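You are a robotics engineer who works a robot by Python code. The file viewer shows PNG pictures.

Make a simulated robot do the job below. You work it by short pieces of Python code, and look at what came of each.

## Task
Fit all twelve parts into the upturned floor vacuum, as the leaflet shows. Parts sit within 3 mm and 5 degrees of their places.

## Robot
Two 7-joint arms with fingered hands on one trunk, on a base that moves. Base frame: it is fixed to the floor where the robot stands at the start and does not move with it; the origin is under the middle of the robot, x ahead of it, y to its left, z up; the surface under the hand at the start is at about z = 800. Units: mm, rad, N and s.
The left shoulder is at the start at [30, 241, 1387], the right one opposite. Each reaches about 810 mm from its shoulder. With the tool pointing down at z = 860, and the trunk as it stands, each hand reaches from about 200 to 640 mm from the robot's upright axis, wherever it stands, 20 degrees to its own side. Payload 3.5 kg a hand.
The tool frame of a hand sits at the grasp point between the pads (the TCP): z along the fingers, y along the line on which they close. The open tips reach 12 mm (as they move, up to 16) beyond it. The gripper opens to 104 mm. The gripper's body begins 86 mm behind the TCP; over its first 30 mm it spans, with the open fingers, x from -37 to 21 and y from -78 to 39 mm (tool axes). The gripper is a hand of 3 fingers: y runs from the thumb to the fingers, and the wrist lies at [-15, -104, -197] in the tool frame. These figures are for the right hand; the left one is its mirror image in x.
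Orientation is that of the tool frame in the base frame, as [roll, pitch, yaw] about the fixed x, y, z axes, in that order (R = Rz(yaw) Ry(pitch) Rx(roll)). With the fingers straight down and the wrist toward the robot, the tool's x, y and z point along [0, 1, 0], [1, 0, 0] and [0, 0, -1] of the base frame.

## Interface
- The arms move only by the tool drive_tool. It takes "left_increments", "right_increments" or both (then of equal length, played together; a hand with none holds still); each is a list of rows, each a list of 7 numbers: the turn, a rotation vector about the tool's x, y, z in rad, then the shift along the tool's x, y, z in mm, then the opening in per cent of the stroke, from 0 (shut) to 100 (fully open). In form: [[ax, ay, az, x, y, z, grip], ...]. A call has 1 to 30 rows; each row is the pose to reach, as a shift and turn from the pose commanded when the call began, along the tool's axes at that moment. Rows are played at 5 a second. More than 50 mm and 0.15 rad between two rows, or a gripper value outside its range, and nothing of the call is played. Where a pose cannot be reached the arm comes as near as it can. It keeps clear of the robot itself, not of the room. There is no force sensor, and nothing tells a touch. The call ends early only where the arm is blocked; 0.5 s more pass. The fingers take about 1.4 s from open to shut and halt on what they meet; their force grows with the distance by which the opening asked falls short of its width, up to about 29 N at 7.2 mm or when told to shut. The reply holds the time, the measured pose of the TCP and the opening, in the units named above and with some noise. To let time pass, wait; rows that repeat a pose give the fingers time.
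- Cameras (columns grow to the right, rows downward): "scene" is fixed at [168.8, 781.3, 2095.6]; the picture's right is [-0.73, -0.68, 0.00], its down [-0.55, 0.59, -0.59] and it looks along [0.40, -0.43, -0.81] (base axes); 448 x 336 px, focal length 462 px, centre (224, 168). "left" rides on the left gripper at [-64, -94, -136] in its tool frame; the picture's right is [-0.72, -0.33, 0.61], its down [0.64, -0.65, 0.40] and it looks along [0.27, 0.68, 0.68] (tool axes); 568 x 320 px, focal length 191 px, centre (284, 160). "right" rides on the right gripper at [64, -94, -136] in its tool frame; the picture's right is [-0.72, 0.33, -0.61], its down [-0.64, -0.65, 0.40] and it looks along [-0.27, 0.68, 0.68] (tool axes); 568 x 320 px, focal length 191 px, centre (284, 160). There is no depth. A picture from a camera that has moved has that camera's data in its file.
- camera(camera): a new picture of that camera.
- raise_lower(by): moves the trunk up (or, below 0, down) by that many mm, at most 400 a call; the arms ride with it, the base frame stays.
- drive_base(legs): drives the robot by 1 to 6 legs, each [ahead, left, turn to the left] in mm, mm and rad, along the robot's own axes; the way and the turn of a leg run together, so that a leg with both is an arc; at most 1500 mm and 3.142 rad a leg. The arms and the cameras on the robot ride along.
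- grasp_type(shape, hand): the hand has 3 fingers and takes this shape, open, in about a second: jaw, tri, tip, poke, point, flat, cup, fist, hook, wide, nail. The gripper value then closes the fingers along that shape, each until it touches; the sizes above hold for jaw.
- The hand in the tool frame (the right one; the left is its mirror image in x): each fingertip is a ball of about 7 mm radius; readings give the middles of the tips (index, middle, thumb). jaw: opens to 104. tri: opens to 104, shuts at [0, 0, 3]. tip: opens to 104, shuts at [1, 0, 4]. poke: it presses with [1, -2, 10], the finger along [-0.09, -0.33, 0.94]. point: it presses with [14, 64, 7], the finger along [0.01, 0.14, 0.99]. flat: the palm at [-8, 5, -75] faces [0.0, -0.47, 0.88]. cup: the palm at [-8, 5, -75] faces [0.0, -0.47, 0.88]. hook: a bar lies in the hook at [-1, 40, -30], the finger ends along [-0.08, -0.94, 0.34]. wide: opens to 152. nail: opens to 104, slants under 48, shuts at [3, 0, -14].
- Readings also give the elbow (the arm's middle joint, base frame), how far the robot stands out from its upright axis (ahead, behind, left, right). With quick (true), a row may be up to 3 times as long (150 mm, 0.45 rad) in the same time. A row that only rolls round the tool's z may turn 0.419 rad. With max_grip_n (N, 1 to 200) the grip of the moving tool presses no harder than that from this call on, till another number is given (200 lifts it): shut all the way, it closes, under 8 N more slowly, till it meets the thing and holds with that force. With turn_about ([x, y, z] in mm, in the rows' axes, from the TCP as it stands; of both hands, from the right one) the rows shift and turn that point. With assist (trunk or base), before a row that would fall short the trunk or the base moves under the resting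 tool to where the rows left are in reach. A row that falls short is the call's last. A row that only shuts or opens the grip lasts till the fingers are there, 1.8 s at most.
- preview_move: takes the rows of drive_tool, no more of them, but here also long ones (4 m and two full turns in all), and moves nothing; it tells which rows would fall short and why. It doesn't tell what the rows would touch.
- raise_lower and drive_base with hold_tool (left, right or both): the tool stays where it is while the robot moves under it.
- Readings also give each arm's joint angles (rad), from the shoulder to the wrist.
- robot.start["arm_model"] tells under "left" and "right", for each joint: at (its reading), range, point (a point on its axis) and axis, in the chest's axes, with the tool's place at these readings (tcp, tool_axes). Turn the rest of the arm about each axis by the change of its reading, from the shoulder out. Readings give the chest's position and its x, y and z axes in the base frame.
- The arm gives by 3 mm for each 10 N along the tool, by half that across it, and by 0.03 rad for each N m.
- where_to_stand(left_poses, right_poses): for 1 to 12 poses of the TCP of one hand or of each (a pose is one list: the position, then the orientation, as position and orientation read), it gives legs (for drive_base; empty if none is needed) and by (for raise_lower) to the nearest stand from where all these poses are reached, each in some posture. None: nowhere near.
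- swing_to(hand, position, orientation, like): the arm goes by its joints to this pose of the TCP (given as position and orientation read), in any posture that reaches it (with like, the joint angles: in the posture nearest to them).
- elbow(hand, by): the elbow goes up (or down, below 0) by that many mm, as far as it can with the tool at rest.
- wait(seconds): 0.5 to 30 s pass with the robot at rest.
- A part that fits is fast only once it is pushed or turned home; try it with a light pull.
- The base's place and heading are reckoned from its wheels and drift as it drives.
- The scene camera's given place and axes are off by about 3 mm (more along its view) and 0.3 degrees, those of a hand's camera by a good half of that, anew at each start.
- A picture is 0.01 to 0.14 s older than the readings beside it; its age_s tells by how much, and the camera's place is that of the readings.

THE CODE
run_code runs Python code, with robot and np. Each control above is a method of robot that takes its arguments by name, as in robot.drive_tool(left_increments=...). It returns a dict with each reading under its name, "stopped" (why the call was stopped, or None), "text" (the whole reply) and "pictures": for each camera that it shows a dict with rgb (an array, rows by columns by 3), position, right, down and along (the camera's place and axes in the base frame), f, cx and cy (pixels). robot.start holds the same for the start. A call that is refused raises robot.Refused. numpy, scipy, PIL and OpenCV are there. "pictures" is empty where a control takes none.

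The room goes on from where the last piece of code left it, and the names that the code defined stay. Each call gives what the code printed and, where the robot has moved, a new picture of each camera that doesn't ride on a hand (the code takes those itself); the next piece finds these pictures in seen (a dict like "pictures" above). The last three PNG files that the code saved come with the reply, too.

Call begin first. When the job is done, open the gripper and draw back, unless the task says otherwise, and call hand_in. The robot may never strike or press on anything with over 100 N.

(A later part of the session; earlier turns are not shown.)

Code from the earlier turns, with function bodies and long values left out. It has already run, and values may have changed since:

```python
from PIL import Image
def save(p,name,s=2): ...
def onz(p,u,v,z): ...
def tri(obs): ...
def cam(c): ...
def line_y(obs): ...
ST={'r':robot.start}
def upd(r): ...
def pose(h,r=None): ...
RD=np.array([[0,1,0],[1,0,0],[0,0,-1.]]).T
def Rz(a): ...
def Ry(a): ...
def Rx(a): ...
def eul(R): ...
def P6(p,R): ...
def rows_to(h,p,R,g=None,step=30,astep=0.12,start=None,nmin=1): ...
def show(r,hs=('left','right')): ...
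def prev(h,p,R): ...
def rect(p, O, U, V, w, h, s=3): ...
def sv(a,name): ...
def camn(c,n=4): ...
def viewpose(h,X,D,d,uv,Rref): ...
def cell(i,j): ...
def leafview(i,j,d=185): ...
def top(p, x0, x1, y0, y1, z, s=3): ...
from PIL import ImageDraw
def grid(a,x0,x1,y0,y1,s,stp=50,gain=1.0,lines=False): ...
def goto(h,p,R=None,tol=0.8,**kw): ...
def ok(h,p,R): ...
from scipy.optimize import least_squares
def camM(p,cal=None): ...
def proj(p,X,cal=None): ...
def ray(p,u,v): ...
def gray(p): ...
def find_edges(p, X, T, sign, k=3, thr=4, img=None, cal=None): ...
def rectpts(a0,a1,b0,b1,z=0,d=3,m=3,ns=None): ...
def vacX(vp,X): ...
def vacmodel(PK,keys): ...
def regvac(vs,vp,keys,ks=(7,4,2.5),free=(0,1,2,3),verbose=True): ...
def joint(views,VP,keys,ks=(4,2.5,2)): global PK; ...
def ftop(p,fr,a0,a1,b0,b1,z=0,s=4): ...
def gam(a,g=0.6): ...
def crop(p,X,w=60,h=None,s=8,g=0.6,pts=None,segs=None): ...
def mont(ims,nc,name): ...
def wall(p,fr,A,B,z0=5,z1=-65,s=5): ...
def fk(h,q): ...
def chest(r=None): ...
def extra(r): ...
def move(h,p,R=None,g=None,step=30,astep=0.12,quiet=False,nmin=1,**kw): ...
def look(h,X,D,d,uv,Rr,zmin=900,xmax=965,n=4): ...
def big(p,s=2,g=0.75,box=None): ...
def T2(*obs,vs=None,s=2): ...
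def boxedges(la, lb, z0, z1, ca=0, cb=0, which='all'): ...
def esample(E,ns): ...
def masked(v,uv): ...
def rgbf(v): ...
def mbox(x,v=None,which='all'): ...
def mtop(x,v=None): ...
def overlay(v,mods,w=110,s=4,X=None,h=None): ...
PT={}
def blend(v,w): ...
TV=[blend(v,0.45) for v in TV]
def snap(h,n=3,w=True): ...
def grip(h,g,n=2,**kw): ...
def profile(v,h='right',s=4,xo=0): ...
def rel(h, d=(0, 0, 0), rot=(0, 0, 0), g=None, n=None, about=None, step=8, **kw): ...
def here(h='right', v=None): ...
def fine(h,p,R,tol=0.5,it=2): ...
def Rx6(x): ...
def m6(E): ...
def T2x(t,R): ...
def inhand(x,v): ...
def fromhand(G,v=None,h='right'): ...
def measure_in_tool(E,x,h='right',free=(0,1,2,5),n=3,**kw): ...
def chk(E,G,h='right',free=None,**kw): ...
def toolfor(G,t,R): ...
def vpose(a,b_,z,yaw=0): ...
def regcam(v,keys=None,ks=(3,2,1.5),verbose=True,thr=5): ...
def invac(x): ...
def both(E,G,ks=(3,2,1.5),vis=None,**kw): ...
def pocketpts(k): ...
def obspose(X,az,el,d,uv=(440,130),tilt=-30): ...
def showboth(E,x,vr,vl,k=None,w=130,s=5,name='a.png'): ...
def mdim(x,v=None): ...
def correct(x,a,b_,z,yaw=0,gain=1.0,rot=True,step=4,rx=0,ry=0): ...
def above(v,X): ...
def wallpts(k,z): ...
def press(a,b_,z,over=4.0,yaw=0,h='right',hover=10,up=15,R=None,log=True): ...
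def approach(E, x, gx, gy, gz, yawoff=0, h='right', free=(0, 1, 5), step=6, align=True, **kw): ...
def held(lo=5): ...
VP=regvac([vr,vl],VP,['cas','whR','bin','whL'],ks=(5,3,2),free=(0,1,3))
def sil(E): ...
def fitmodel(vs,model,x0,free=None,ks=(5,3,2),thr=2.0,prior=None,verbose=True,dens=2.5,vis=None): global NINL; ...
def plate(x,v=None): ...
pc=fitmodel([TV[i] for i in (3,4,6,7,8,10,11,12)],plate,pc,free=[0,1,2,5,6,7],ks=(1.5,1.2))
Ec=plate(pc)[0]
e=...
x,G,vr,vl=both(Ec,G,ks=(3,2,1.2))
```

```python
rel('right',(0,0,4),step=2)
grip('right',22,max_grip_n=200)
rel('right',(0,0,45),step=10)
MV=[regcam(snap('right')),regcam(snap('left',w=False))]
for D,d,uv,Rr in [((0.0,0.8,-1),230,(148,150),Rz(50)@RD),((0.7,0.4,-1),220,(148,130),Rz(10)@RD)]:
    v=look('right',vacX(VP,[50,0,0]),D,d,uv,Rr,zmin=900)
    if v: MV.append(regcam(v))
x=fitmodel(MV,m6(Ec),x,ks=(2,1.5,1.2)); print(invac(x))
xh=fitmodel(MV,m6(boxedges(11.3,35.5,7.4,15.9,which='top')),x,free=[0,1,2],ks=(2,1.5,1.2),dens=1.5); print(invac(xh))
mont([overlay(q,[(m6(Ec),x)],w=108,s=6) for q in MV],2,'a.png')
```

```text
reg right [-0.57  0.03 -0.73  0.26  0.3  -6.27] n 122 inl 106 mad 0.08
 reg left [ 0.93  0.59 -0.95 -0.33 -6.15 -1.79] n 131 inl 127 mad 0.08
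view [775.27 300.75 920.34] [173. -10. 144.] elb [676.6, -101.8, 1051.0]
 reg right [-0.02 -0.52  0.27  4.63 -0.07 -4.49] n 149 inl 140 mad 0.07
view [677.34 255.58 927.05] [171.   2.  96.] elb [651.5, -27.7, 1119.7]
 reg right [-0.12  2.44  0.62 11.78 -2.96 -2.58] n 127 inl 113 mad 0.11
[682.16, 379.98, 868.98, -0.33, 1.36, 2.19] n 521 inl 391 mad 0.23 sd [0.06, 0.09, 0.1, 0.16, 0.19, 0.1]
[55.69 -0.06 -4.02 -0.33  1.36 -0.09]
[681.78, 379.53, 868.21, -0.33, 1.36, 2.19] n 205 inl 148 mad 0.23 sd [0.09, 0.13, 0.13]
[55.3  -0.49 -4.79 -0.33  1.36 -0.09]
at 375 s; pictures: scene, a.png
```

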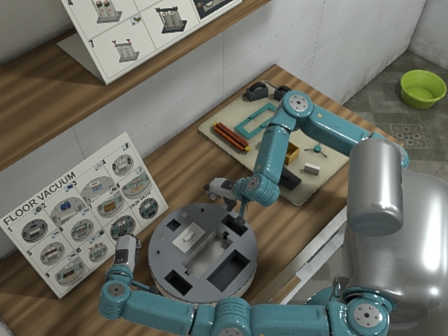

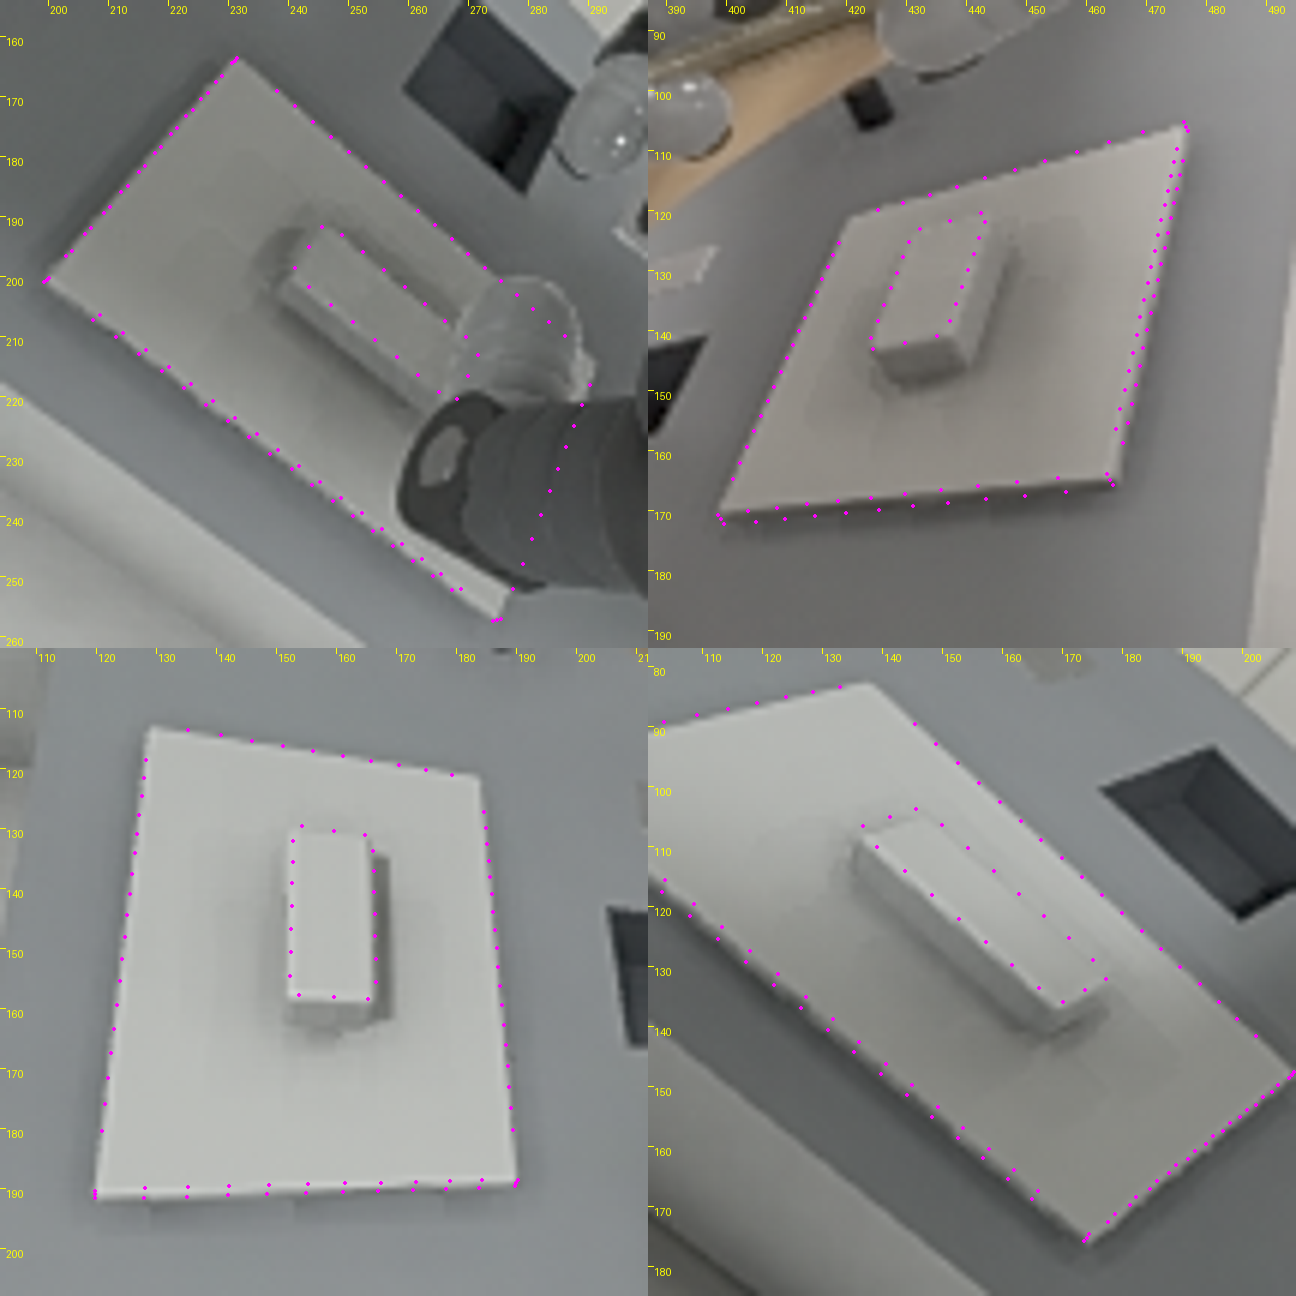

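```python
for v in MV: regvac([v['raw']],VP,['cas','whR','bin','whL','well'],ks=(4,2,1.5))
VP=regvac([v['raw'] for v in MV],VP,['cas','whR','bin','whL','well'],ks=(4,2,1.5))
move('right',pose('right')[0]+[0,0,15],quiet=True)
upd(robot.grasp_type(shape='poke',hand='right'))
v,vl=press(57,0,10.5,over=6)
rel('right',(0,-30,30),step=20)
upd(robot.grasp_type(shape='jaw',hand='right')); grip('right',30)
# wheel geometry
def circ(r,zc,a,a0,a1,n=10):
    th=np.radians(np.linspace(a0,a1,n+1)); P=np.c_[np.full(n+1,a),r*np.sin(th),zc+r*np.cos(th)]
    return P
w=PT['whA']; fr=np.array([w[0],w[1],804.8,w[2]])
def side(p,fr,a,s=6):
    R=Rz(fr[3]); im=gam(rect(p,vacX(fr,[a,50,80]),R@[0,-1,0],(0,0,-1),100,85,s),0.55).astype(np.uint8); im=Image.fromarray(im); d=ImageDraw.Draw(im)
    for z in range(0,80,10):
        d.text((2,(80-z)*s-5),str(z),fill=(255,255,0))
        for b_ in range(-40,41,10): u,v_=(50-b_)*s,(80-z)*s; d.ellipse([u-1,v_-1,u+1,v_+1],fill=(255,0,255))
    return np.array(im)
wb=PT['whB']; frb=np.array([wb[0],wb[1],804.8,wb[2]-180])
mont([side(TV[1],fr,-7),side(TV[4],fr,-7),np.array(grid(gam(ftop(TV[5],frb,-40,45,-50,50,63,6),.55),-40,45,-50,50,6,stp=10)),np.array(grid(gam(ftop(TV[7],frb,-40,45,-50,50,63,6),.55),-40,45,-50,50,6,stp=10))],2,'a.png')
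```

```text
vac [627.19, 378.13, 872.63, 1.96] n 140 mad 0.12
vac [626.38, 377.33, 872.82, 1.94] n 131 mad 0.11
vac [626.47, 377.28, 872.84, 1.98] n 154 mad 0.09
vac [627.22, 378.14, 873.67, 1.7] n 129 mad 0.17
vac [626.58, 377.81, 872.94, 2.01] n 542 mad 0.36
tip bottom at [49.44  1.35 10.97] asked 4.5 tip [2.6, -1.0, 3.2]
at 389 s; pictures: scene, a.png
```

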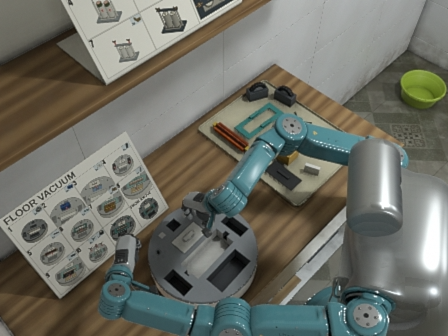

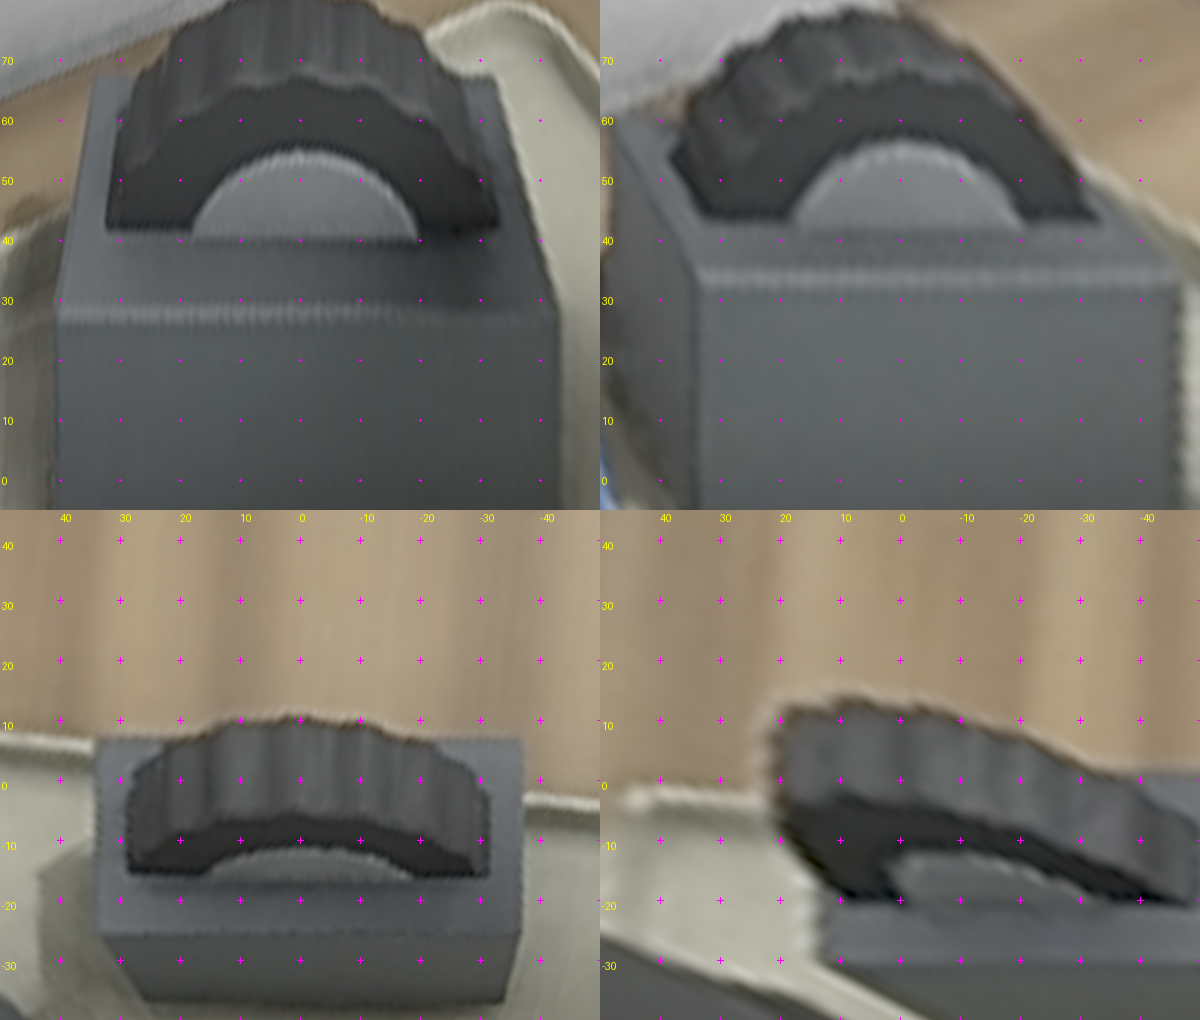

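```python
print('table back',onz(TV[1],517/2,206/2,800),onz(TV[0],341/2,167/2,800),onz(TV[2],495/2,265/2,800))
VKEYS=['cas','whL','whR','bin','well']
move('right',(780,100,960),Rz(-10)@RD,quiet=True)
p,R=obspose(vacX(VP,[-18,-120,15]),105,33,255); print(p)
if ok('left',p,R): move('left',p,R)
w=PT['whA']; Ew=boxedges(35.5,77.7,0,43.7)
xw=np.array([w[0],w[1],804.8,0,0,w[2]]); Rw=Rz(w[2])@RD
grip('right',28)
print(prev('right',(w[0],w[1],860),Rw))
move('right',(900,-150,930),Rw,quiet=True); goto('right',xw[:3]+Rw@[2.3,0,-95],Rw,quiet=False)
xw,G,v=measure_in_tool(Ew,xw,free=(0,1,5)); print(G[0])
mont([big(v,2),big(snap('left',w=False),2)],1,'a.png')
```

```text
table back [1033.58 -457.19  800.  ] [1044.81 -158.57  800.  ] [1047.26 -156.8   800.  ]
[697.13 391.64 944.93]
left at [697.8 390.8 941. ] err [ 0.67 -0.84 -3.93] ang [ 0.3 -0.3  0.3] open 0.1 elb [353.1, 515.7, 919.4] q [1.37, 0.38, -0.48, 1.34, 1.58, -1.36, -0.63]
every row is in reach
right fingertips at the last pose, as now bent (base frame): [[980.0, -256.0, 857.0], [972.0, -272.0, 857.0], [937.0, -242.0, 858.0]]
right at [ 958.  -250.9  901.9] err [-1.57 -0.01  2.1 ] ang [ 0.2 -0.4 -0. ] open 30.1 elb [601.1, -322.9, 1060.6] q [2.14, 1.27, -1.72, 1.3, 1.09, -1.31, 0.98]
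[958.24, -252.65, 804.8, 0.0, 0.0, -26.75] n 161 inl 107 mad 0.28 sd [0.1, 0.13, 0.28]
[-2.97  0.25 97.22]
at 400 s; pictures: scene, a.png
```

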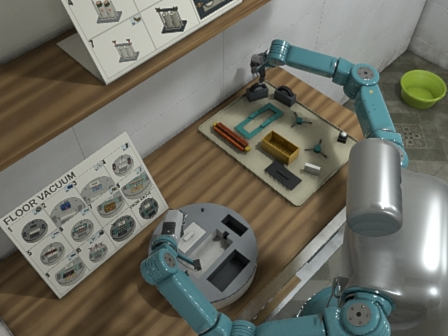

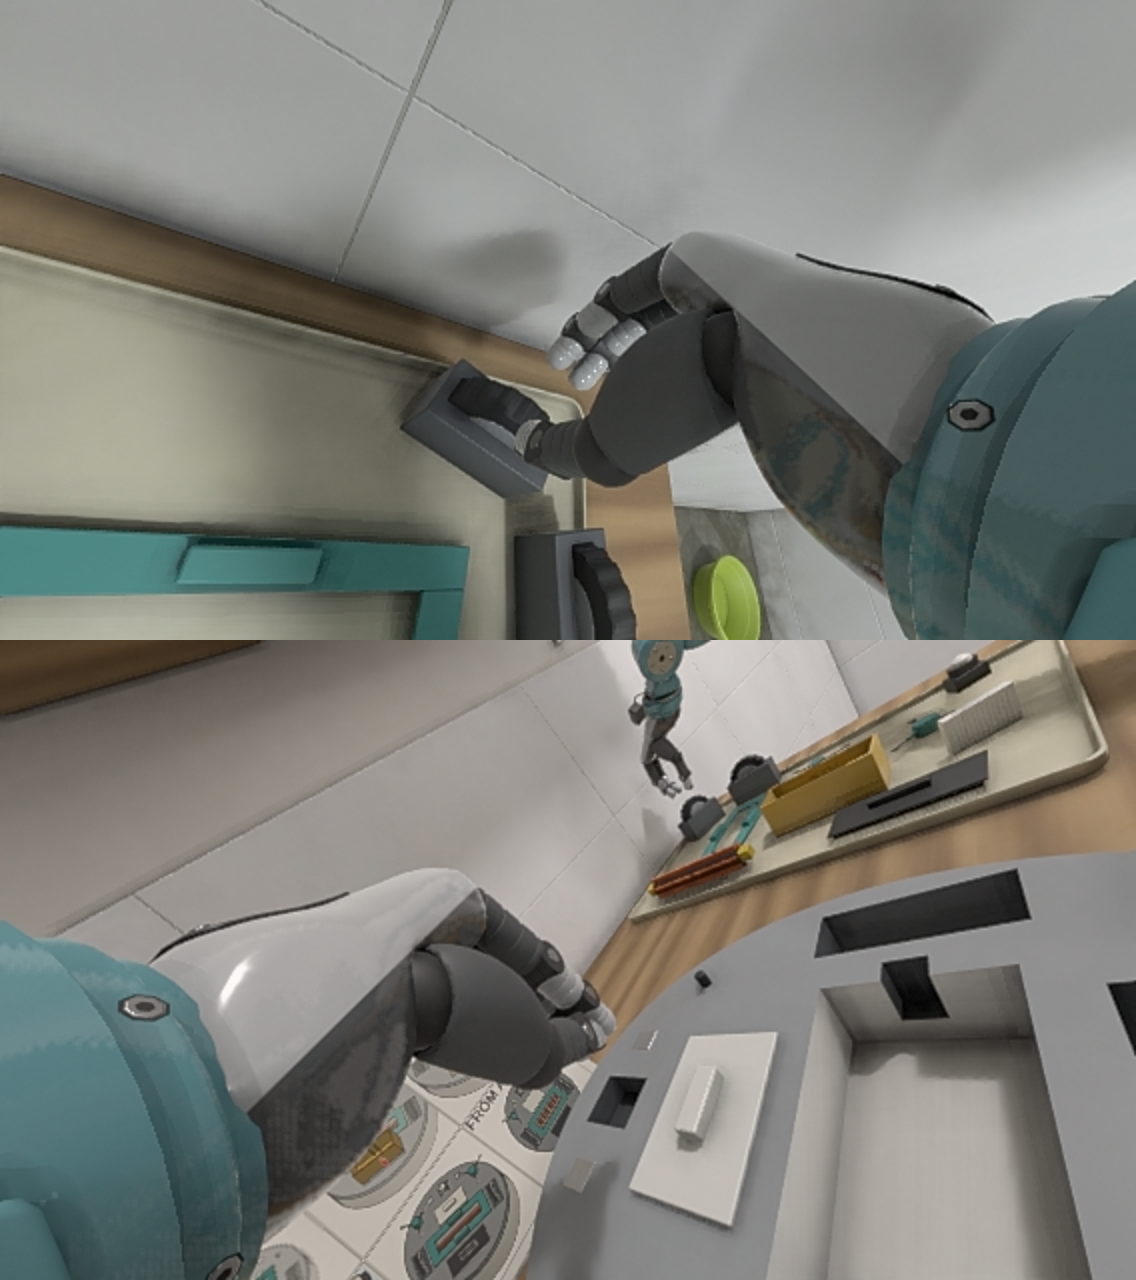

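```python
r=upd(robot.elbow(hand='left',by=60)); print(r['left_elbow'])
xw=approach(Ew,xw,-2.3,0,75)
xw=approach(Ew,xw,-2.3,0,58,step=5)
r=grip('right',11,max_grip_n=200); print(r['right_opening'],r['right_fingertips'])
xw,G,v1=measure_in_tool(Ew,xw,free=(0,1,5)); print(G[0])
rel('right',(0,0,8),step=3); held(9)
v2=snap('right'); upd(robot.wait(seconds=3)); G2,x,v3=chk(Ew,G)
mont([overlay(q,[(m6(Ew),fromhand(G,q))],w=130,s=5) for q in (v1,v3)],2,'a.png')
```

```text
[329.1, 560.1, 980.0]
 was [-3.05  0.2  97.26] x [ 958.17 -252.6   804.8     0.      0.    -26.51]
 was [-3.46  0.18 74.8 ] x [ 957.73 -252.75  804.8     0.      0.    -25.92]
13.3 [[5.9, 13.1, 4.3], [-11.0, 12.8, 4.1], [0.3, -14.4, 1.5]]
[958.15, -251.97, 804.8, 0.0, 0.0, -25.51] n 142 inl 112 mad 0.14 sd [0.07, 0.1, 0.17]
[-1.91 -0.68 57.41]
opening 12.8 [5.6, 11.3, 4.2] [0.4, -15.2, 3.4]
in hand [ 1.99 -3.09 58.1 ] d [ 3.91 -2.41  0.69] rot [ 2.    3.81 -1.26] 13.4 [[5.6, 11.3, 4.2], [-11.0, 12.3, 3.8], [0.4, -15.2, 3.4]]
at 411 s; pictures: scene, a.png
```

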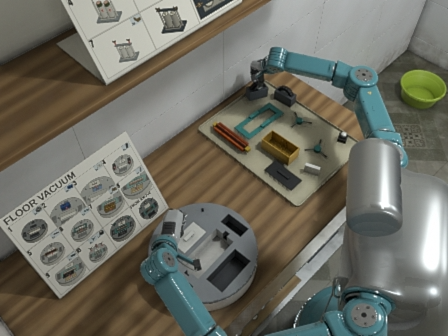

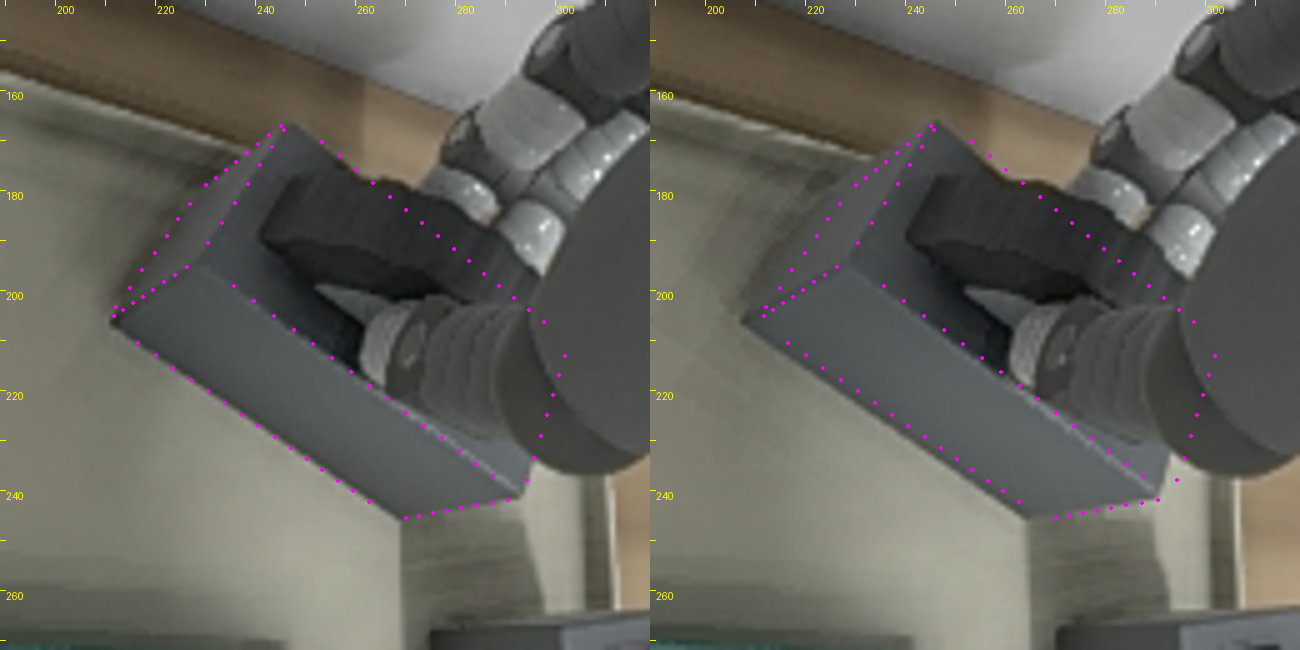

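```python
G=G2; upd(robot.wait(seconds=3)); G2,x,v3=chk(Ew,G); print(NINL)
assert np.linalg.norm(G2[0]-G[0])<1.5
G=G2
rel('right',(-10,10,85),step=12); held(9)
move('right',(840,-60,965),Rz(20)@RD,step=25,astep=0.08,quiet=True); held(9)
G,x,v=chk(Ew,G); print(NINL)
p,R=toolfor(G,*vpose(-18,-120,22,90)); print(p,np.degrees(eul(R)),prev('right',p,R))
move('right',p+[40,-90,8],R,step=25,astep=0.08,quiet=True); held(9)
vl=snap('left'); regvac([vl],VP,['cas','whR','well'],ks=(5,3,2),free=(0,1,3))
move('right',p,R,step=20,astep=0.08)
x,G,vr,vl=both(Ew,G,ks=(4,2,1.5))
showboth(Ew,x,vr,vl,w=160,s=4)
```

```text
in hand [ 2.2  -2.8  58.26] d [0.21 0.28 0.16] rot [-0.14  0.21 -0.18] 13.4 [[5.6, 11.3, 4.2], [-11.0, 12.3, 3.8], [0.4, -15.2, 3.4]]
113
opening 13.4 [5.6, 11.3, 4.2] [0.4, -15.2, 3.4]
opening 13.4 [5.6, 11.3, 4.2] [0.4, -15.2, 3.4]
in hand [ 2.58 -2.93 58.43] d [ 0.38 -0.12  0.17] rot [-0.01  0.99 -0.62] 13.4 [[5.6, 11.3, 4.2], [-11.0, 12.3, 3.8], [0.4, -15.2, 3.4]]
107
[610.23 258.12 953.44] [177.95   5.06 179.22] every row is in reach
right fingertips at the last pose, as now bent (base frame): [[606.0, 271.0, 950.0], [623.0, 271.0, 951.0], [611.0, 243.0, 950.0]]
opening 13.4 [5.6, 11.3, 4.2] [0.4, -15.2, 3.4]
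vac [626.1, 376.01, 872.94, 2.15] n 148 mad 0.19
right at [609.1 257.  951.8] err [-1.13 -1.12 -1.64] ang [-0.2 -0.4  0. ] open 13.4 elb [664.9, -124.4, 1116.5] q [2.2, 0.55, -1.56, 1.97, 1.57, -1.02, 0.38]
 reg right [ 0.07 -0.54  0.15  0.23 -1.21 -0.58] n 223 inl 216 mad 0.1
 reg left [ 0.25  2.87  0.42  5.44 -0.23 -4.48] n 131 inl 113 mad 0.15
[611.91, 256.13, 893.0, -0.06, 1.06, 92.09] n 246 inl 212 mad 0.11 sd [0.1, 0.1, 0.07, 0.16, 0.17, 0.15]
in vac [ -18.93 -121.09   20.06   -0.06    1.06   90.08] in hand [ 3.12 -3.63 58.77] 13.4 [[5.6, 11.3, 4.2], [-11.0, 12.3, 3.8], [0.4, -15.2, 3.4]]
at 426 s; pictures: scene, a.png
```

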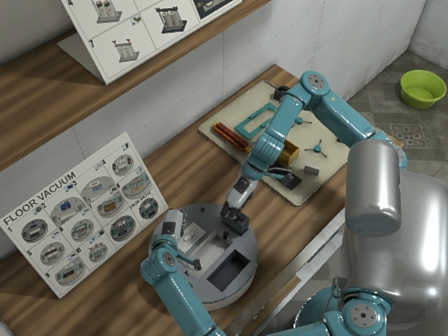

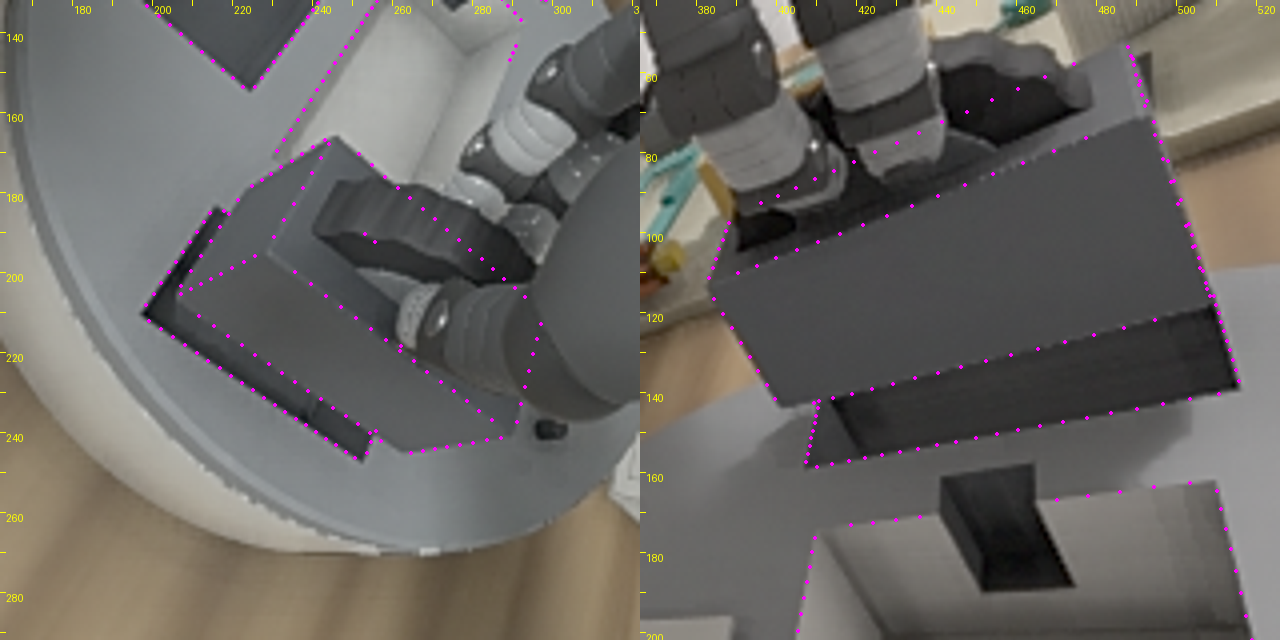

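```python
def align(E,x,G,a,b_,yaw=0,z=2.0,tol=0.55,it=5,ks=(2,1.5),atol=0.5,**kw):
    e=invac(x)
    if e[2]>z+8:
        correct(x,a,b_,z+4,yaw); x,G,vr,vl=both(E,G,ks=(3,2,1.5),**kw)
    for i in range(it):
        e=invac(x); ang=np.abs(np.r_[e[3:5],(e[5]-yaw+180)%360-180]).max()
        if i>0 and abs(e[0]-a)<tol and abs(e[1]-b_)<tol and ang<atol: break
        correct(x,a,b_,z,yaw,gain=0.85 if i==0 else 0.65,rot=ang>atol*0.7); x,G,vr,vl=both(E,G,ks=ks,**kw)
    return x,G,vr,vl
_reg=regcam
def both(E,G,ks=(3,2,1.5),vis=None,**kw):
    vr=regcam(snap('right'),verbose=False); vl=regcam(snap('left',w=False),verbose=False)
    x=fitmodel([vr,vl],m6(E),fromhand(G,vr),ks=ks,vis=vis,verbose=False,**kw); G2=inhand(x,vr)
    print('in vac',invac(x),'inl',NINL,'reg',len(vr['regpts']),len(vl['regpts']),'in hand',G2[0],'open',ST['r']['right_opening'])
    return x,G2,vr,vl
xd=fitmodel([vr,vl],mdim,np.r_[x,35.5,77.7,43.7],ks=(2,1.5)); print(invac(xd[:6]))
x,G,vr,vl=align(Ew,x,G,-18.05,-120,90)
e=invac(x)
if abs(e[0]+18.05)<0.7 and abs(e[1]+120)<0.8:
    rel('right',(0,0,-4-e[2]),step=1.5)
    x,G,vr,vl=both(Ew,G,vis=above)
showboth(Ew,x,vr,vl,w=160,s=4)
```

```text
[611.94, 256.12, 892.92, 0.0, 1.04, 92.16, 35.41, 77.96, 43.75] n 253 inl 215 mad 0.1 sd [0.1, 0.12, 0.16, 0.17, 0.18, 0.16, 0.24, 0.17, 0.15]
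[ -18.91 -121.1    19.98    0.      1.04   90.15]
in vac [ -17.53 -119.89    9.05    0.11    0.12   89.94] inl 201 reg 215 117 in hand [ 3.13 -3.89 58.4 ] open 13.4
in vac [ -18.21 -120.99    0.9     0.26    0.56   90.48] inl 155 reg 215 103 in hand [ 3.24 -4.38 59.33] open 13.4
in vac [ -18.19 -119.04    1.73   -0.14   -0.42   89.62] inl 171 reg 206 106 in hand [ 3.17 -3.61 59.16] open 13.4
in vac [ -18.58 -116.54    1.68   -0.07   -2.2    90.11] inl 172 reg 205 108 in hand [ 3.09 -1.94 59.72] open 11.5
in vac [ -19.22 -122.64    2.41    0.71    3.15   89.42] inl 213 reg 213 110 in hand [ 4.05 -5.27 58.87] open 12.6
in vac [ -17.47 -120.92   -1.01   -0.22    1.16   89.96] inl 193 reg 210 117 in hand [ 3.39 -5.02 60.84] open 10.7
at 433 s; pictures: scene, a.png
```

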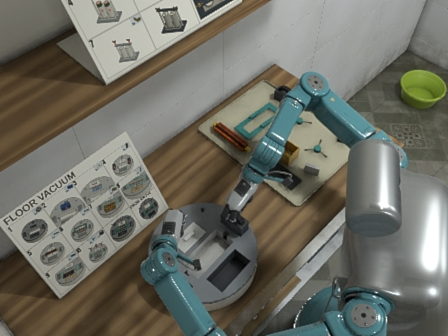

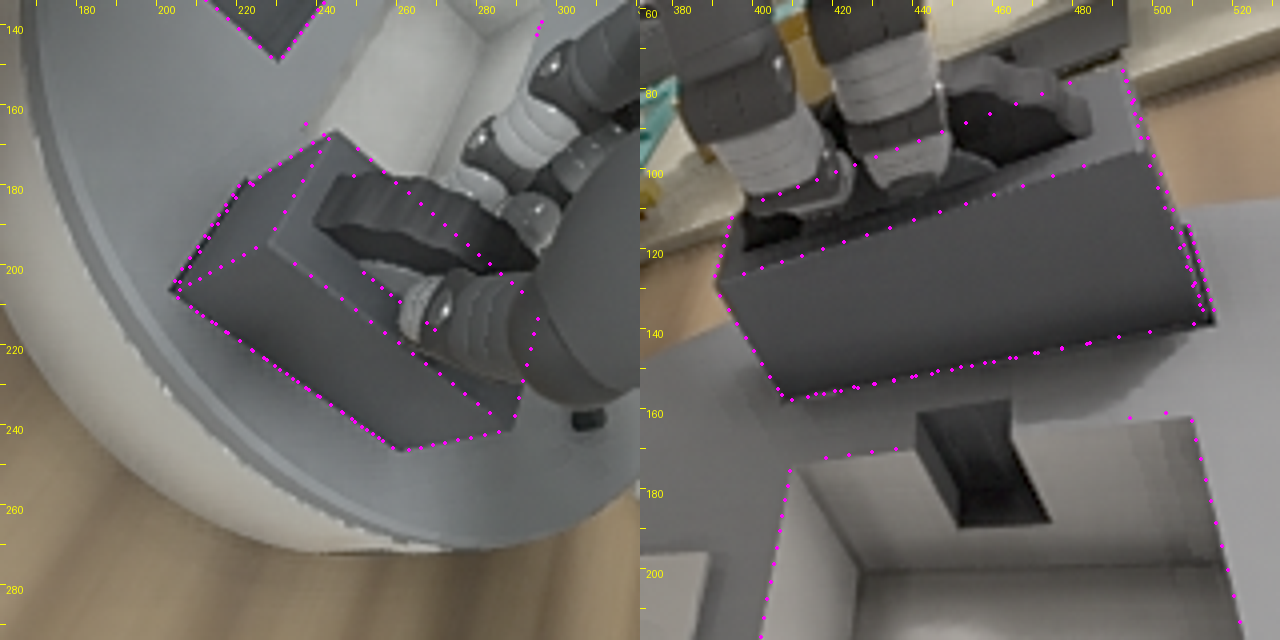

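```python
rel('right',Rz(VP[3])@[-0.4,0.5,-6],step=1.5)
x,G,vr,vl=both(Ew,G,vis=above); print(ST['r']['right_fingertips'])
showboth(Ew,x,vr,vl,w=160,s=4)
```

```text
in vac [ -18.24 -119.69   -6.15   -0.45   -1.32   89.54] inl 133 reg 201 124 in hand [ 3.36 -3.94 60.88] open 13.4
[[6.4, 12.2, 4.1], [-11.0, 12.3, 3.8], [0.3, -15.7, 3.4]]
at 435 s; pictures: scene, a.png
```

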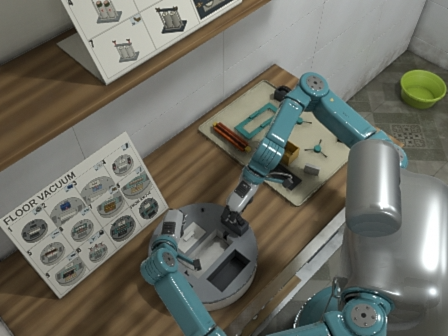

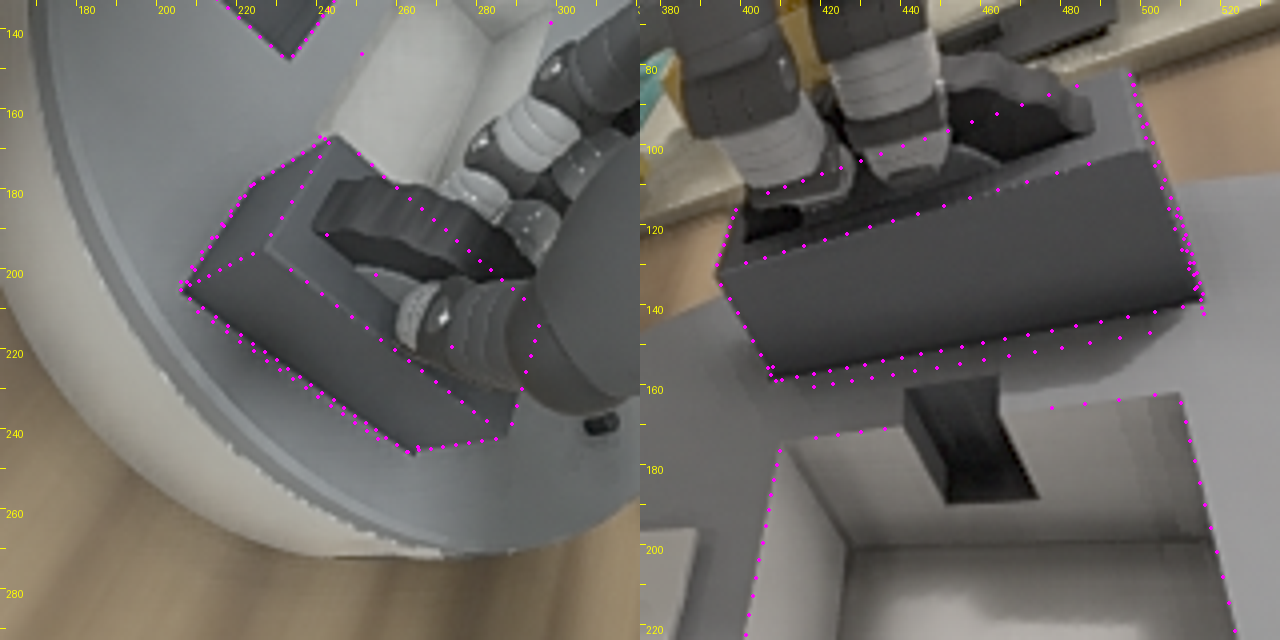

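```python
rel('right',(0,0,-16),step=3); x,G,vr,vl=both(Ew,G,vis=above); e=invac(x)
rel('right',(0,0,-38-e[2]),step=3); x,G,vr,vl=both(Ew,G,vis=above); e=invac(x)
rel('right',(0,0,-47-e[2]),step=2)
Ewt=boxedges(35.5,77.7,0,43.7,which='top')
vr=regcam(snap('right'));vl=regcam(snap('left',w=False)); print(invac(fromhand(G,vr)))
grip('right',28); rel('right',(0,0,40),step=10)
vr=regcam(snap('right'));vl=regcam(snap('left',w=False))
x=fitmodel([vr,vl],m6(Ewt),np.r_[vacX(VP,[-18,-120,-43.7]),0,0,VP[3]+90],ks=(2,1.5)); print(invac(x))
mont([crop(q,vacX(VP,[-18,-120,5]),w=160,s=4) for q in (vr,vl)],2,'a.png')
```

```text
in vac [ -17.52 -118.62  -21.24   -0.45   -1.38   90.09] inl 114 reg 217 125 in hand [ 3.18 -3.7  61.52] open 12.7
in vac [ -17.46 -117.69  -30.3    -1.27   -2.31   90.44] inl 102 reg 215 133 in hand [ 2.25 -2.42 57.49] open 11.8
 reg right [ 0.6  -0.44  0.32  0.27 -1.4  -0.99] n 216 inl 209 mad 0.09
 reg left [ 0.23  1.95  0.74  3.69 -0.17 -4.24] n 135 inl 121 mad 0.18
[ -17.33 -118.61  -45.42   -1.2    -1.94   90.44]
 reg right [-0.05 -0.62 -0.14  0.74 -0.38 -1.69] n 226 inl 217 mad 0.1
 reg left [ 0.32  1.61  0.98  1.64 -0.12 -3.84] n 136 inl 117 mad 0.2
[612.25, 256.69, 827.69, 0.01, 0.06, 91.95] n 98 inl 82 mad 0.05 sd [0.29, 0.71, 0.13, 0.29, 0.73, 0.23]
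[ -18.57 -120.54  -45.26    0.01    0.06   89.94]
at 446 s; pictures: scene, a.png
```

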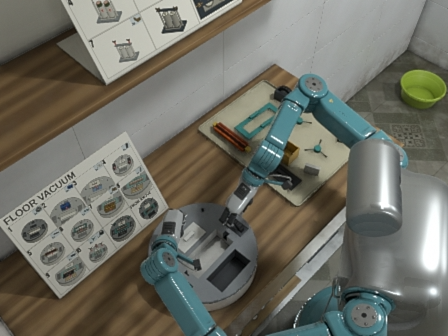

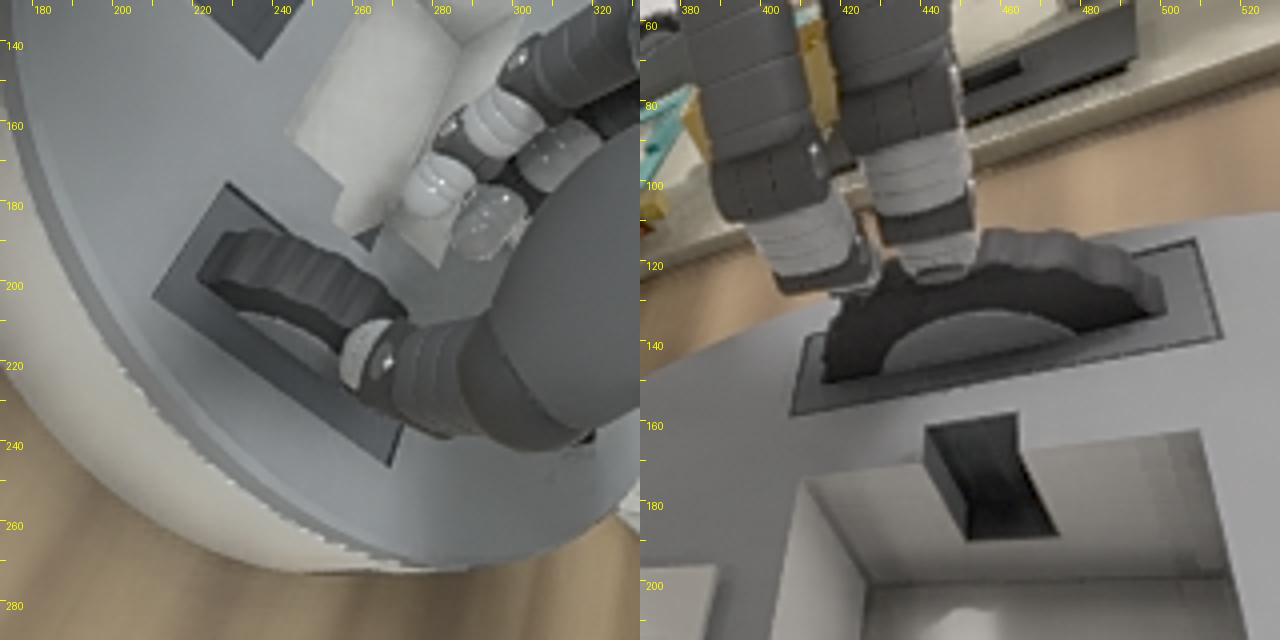

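```python
rel('right',(0,0,15),step=15)
upd(robot.grasp_type(shape='poke',hand='right'))
v,vl=press(-18,-118,23,over=6,yaw=90)
rel('right',(0,-30,30),step=20)
upd(robot.grasp_type(shape='jaw',hand='right')); grip('right',28)
p,R=obspose(vacX(VP,[-18,120,15]),135,32,250); print(p)
move('left',pose('left')[0]+[0,30,30],quiet=True)
if ok('left',p,R): move('left',p,R)
move('right',(780,50,970),Rz(20)@RD,quiet=True)
w=PT['whB']
for a in (w[2],w[2]-180): print(a,prev('right',(w[0],w[1],862),Rz(a)@RD)[:300])
```

```text
tip bottom at [ -17.87 -119.87   24.8 ] asked 17 tip [2.0, 0.0, 2.8]
[612.6  653.29 940.54]
left at [611.7 652.9 941.5] err [-0.9  -0.39  0.96] ang [0.2 0.3 0.3] open 0.1 elb [205.3, 609.2, 991.9] q [1.5, 1.04, -0.86, 1.22, 2.07, -1.02, -0.77]
94.67659727767567 right hand would fall short: row 10 (row 10: the arm is stretched; short by 12.0 mm and 0.035 rad; the last pose is in reach with the trunk moved by -100.0 mm; with assist the robot looks for a place from which the rows are in reach)
right fingertips at the last pose, as now bent (base frame): [[859
-85.32340272232433 every row is in reach
right fingertips at the last pose, as now bent (base frame): [[874.0, -331.0, 860.0], [858.0, -334.0, 860.0], [865.0, -289.0, 861.0]]
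at 465 s; pictures: scene
```

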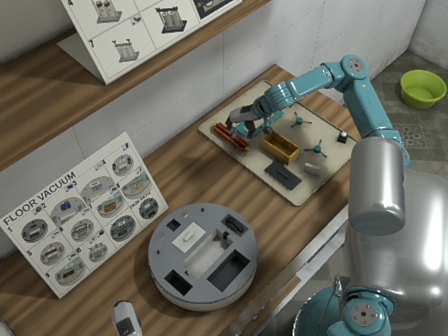

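```python
xw=np.array([w[0],w[1],804.8,0,0,w[2]-180]); Rw=Rz(xw[5])@RD
move('right',(850,-200,950),Rz(-45)@RD,quiet=True); goto('right',xw[:3]+Rw@[2.3,0,-97],Rw,quiet=False)
xw=approach(Ew,xw,-2.3,-0.5,75)
xw=approach(Ew,xw,-2.3,-0.5,55.3,step=5)
xw,G,v0=measure_in_tool(Ew,xw,free=(0,1,5)); print(G[0])
r=grip('right',8,max_grip_n=200); print(r['right_opening'],r['right_fingertips'])
xw,G,v1=measure_in_tool(Ew,xw,free=(0,1,5)); print(G[0])
rel('right',(0,0,8),step=3); held(9)
G2,x,v2=chk(Ew,G); upd(robot.wait(seconds=4)); G2,x,v3=chk(Ew,G2)
mont([overlay(q,[(m6(Ew),fromhand(G,q))],w=130,s=5) for q in (v1,v3)],2,'a.png')
```

```text
right at [ 868.9 -310.9  902.4] err [-0.64 -0.71  0.6 ] ang [ 0.  -0.1 -0.2] open 27.4 elb [593.8, -325.8, 1074.6] q [2.12, 1.28, -1.74, 1.37, 1.02, -1.92, 1.89]
 was [-3.38 -1.24 97.9 ] x [ 866.85 -309.1   804.8     0.      0.    -85.7 ]
 was [-2.62  0.29 74.34] x [ 867.91 -308.4   804.8     0.      0.    -85.62]
[866.67, -307.79, 804.8, 0.0, 0.0, -85.9] n 140 inl 94 mad 0.2 sd [0.09, 0.12, 0.17]
[-1.31 -1.25 57.64]
13.1 [[6.7, 13.0, 3.0], [-11.6, 12.6, 3.3], [0.9, -14.5, 2.0]]
[865.73, -309.0, 804.8, 0.0, 0.0, -86.32] n 141 inl 91 mad 0.22 sd [0.09, 0.11, 0.17]
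[-2.21 -0.15 57.16]
opening 13.0 [6.4, 12.0, 3.8] [1.1, -13.0, 2.4]
in hand [-2.32 -2.96 56.65] d [-0.11 -2.81 -0.52] rot [ 3.01 -1.12  2.82] 13.0 [[6.4, 12.0, 3.8], [-11.6, 12.6, 3.3], [1.1, -13.0, 2.4]]
in hand [-2.13 -4.42 61.04] d [ 0.19 -1.46  4.4 ] rot [3.66 1.9  1.78] 13.1 [[4.8, 12.2, 3.0], [-11.1, 12.5, 3.9], [1.0, -13.6, 2.7]]
at 483 s; pictures: scene, a.png
```

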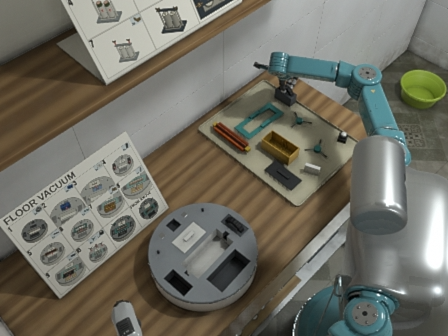

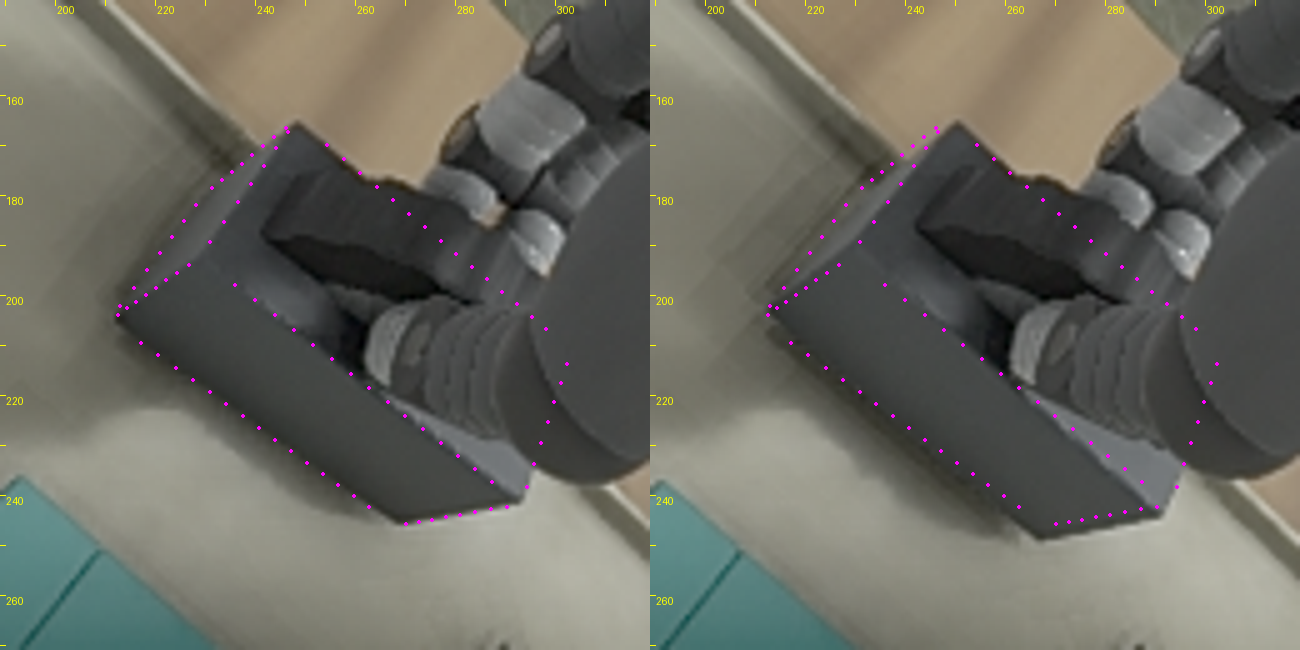

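```python
upd(robot.wait(seconds=3)); v4=snap('right'); print('img diff',np.abs(v4['rgb'][170:245,215:290]-v3['rgb'][170:245,215:290]).mean(),np.abs(v2['rgb'][170:245,215:290]-v3['rgb'][170:245,215:290]).mean()); held(9)
rel('right',(0,10,90),step=12); held(9)
move('right',(860,-150,968),Rz(-30)@RD,step=25,astep=0.08,quiet=True); held(9)
move('right',(780,60,975),Rz(30)@RD,step=25,astep=0.08,quiet=True); held(9)
G,x,v=chk(Ew,(G[0]+[0,-3,1],G[1])); print(NINL)
move('right',(680,300,980),Rz(75)@RD,step=25,astep=0.08,quiet=True); held(9)
p,R=toolfor(G,*vpose(-18,120,25,90)); print(p,np.degrees(eul(R)),prev('right',p,R))
vl=snap('left'); regvac([vl],VP,['cas','whL','well'],ks=(5,3,2),free=(0,1,3))
mont([big(snap('right',w=False),2),big(vl,2)],1,'a.png')
```

```text
img diff 3.681995 5.3830714
opening 13.1 [4.8, 12.2, 3.0] [0.2, -13.5, 1.4]
opening 13.1 [4.8, 12.2, 3.0] [0.2, -13.5, 1.4]
opening 13.2 [7.3, 11.5, 2.9] [0.2, -13.5, 1.4]
opening 12.3 [6.1, 13.0, 2.8] [2.2, -14.4, 2.7]
in hand [-2.36 -3.32 58.28] d [-0.15 -0.17  0.12] rot [ 4.07 -1.06  5.62] 12.9 [[6.8, 13.1, 3.7], [-11.1, 12.0, 4.0], [1.0, -12.8, 1.8]]
80
opening 13.2 [5.8, 12.2, 3.0] [0.3, -13.4, 2.3]
[603.33 496.25 956.35] [ 176.06   -1.17 -171.55] every row is in reach
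right fingertips at the last pose, as now bent (base frame): [[595.0, 508.0, 955.0], [612.0, 512.0, 954.0], [605.0, 484.0, 954.0]]
vac [625.99, 377.85, 872.94, 2.01] n 145 mad 0.1
at 499 s; pictures: scene, a.png
```

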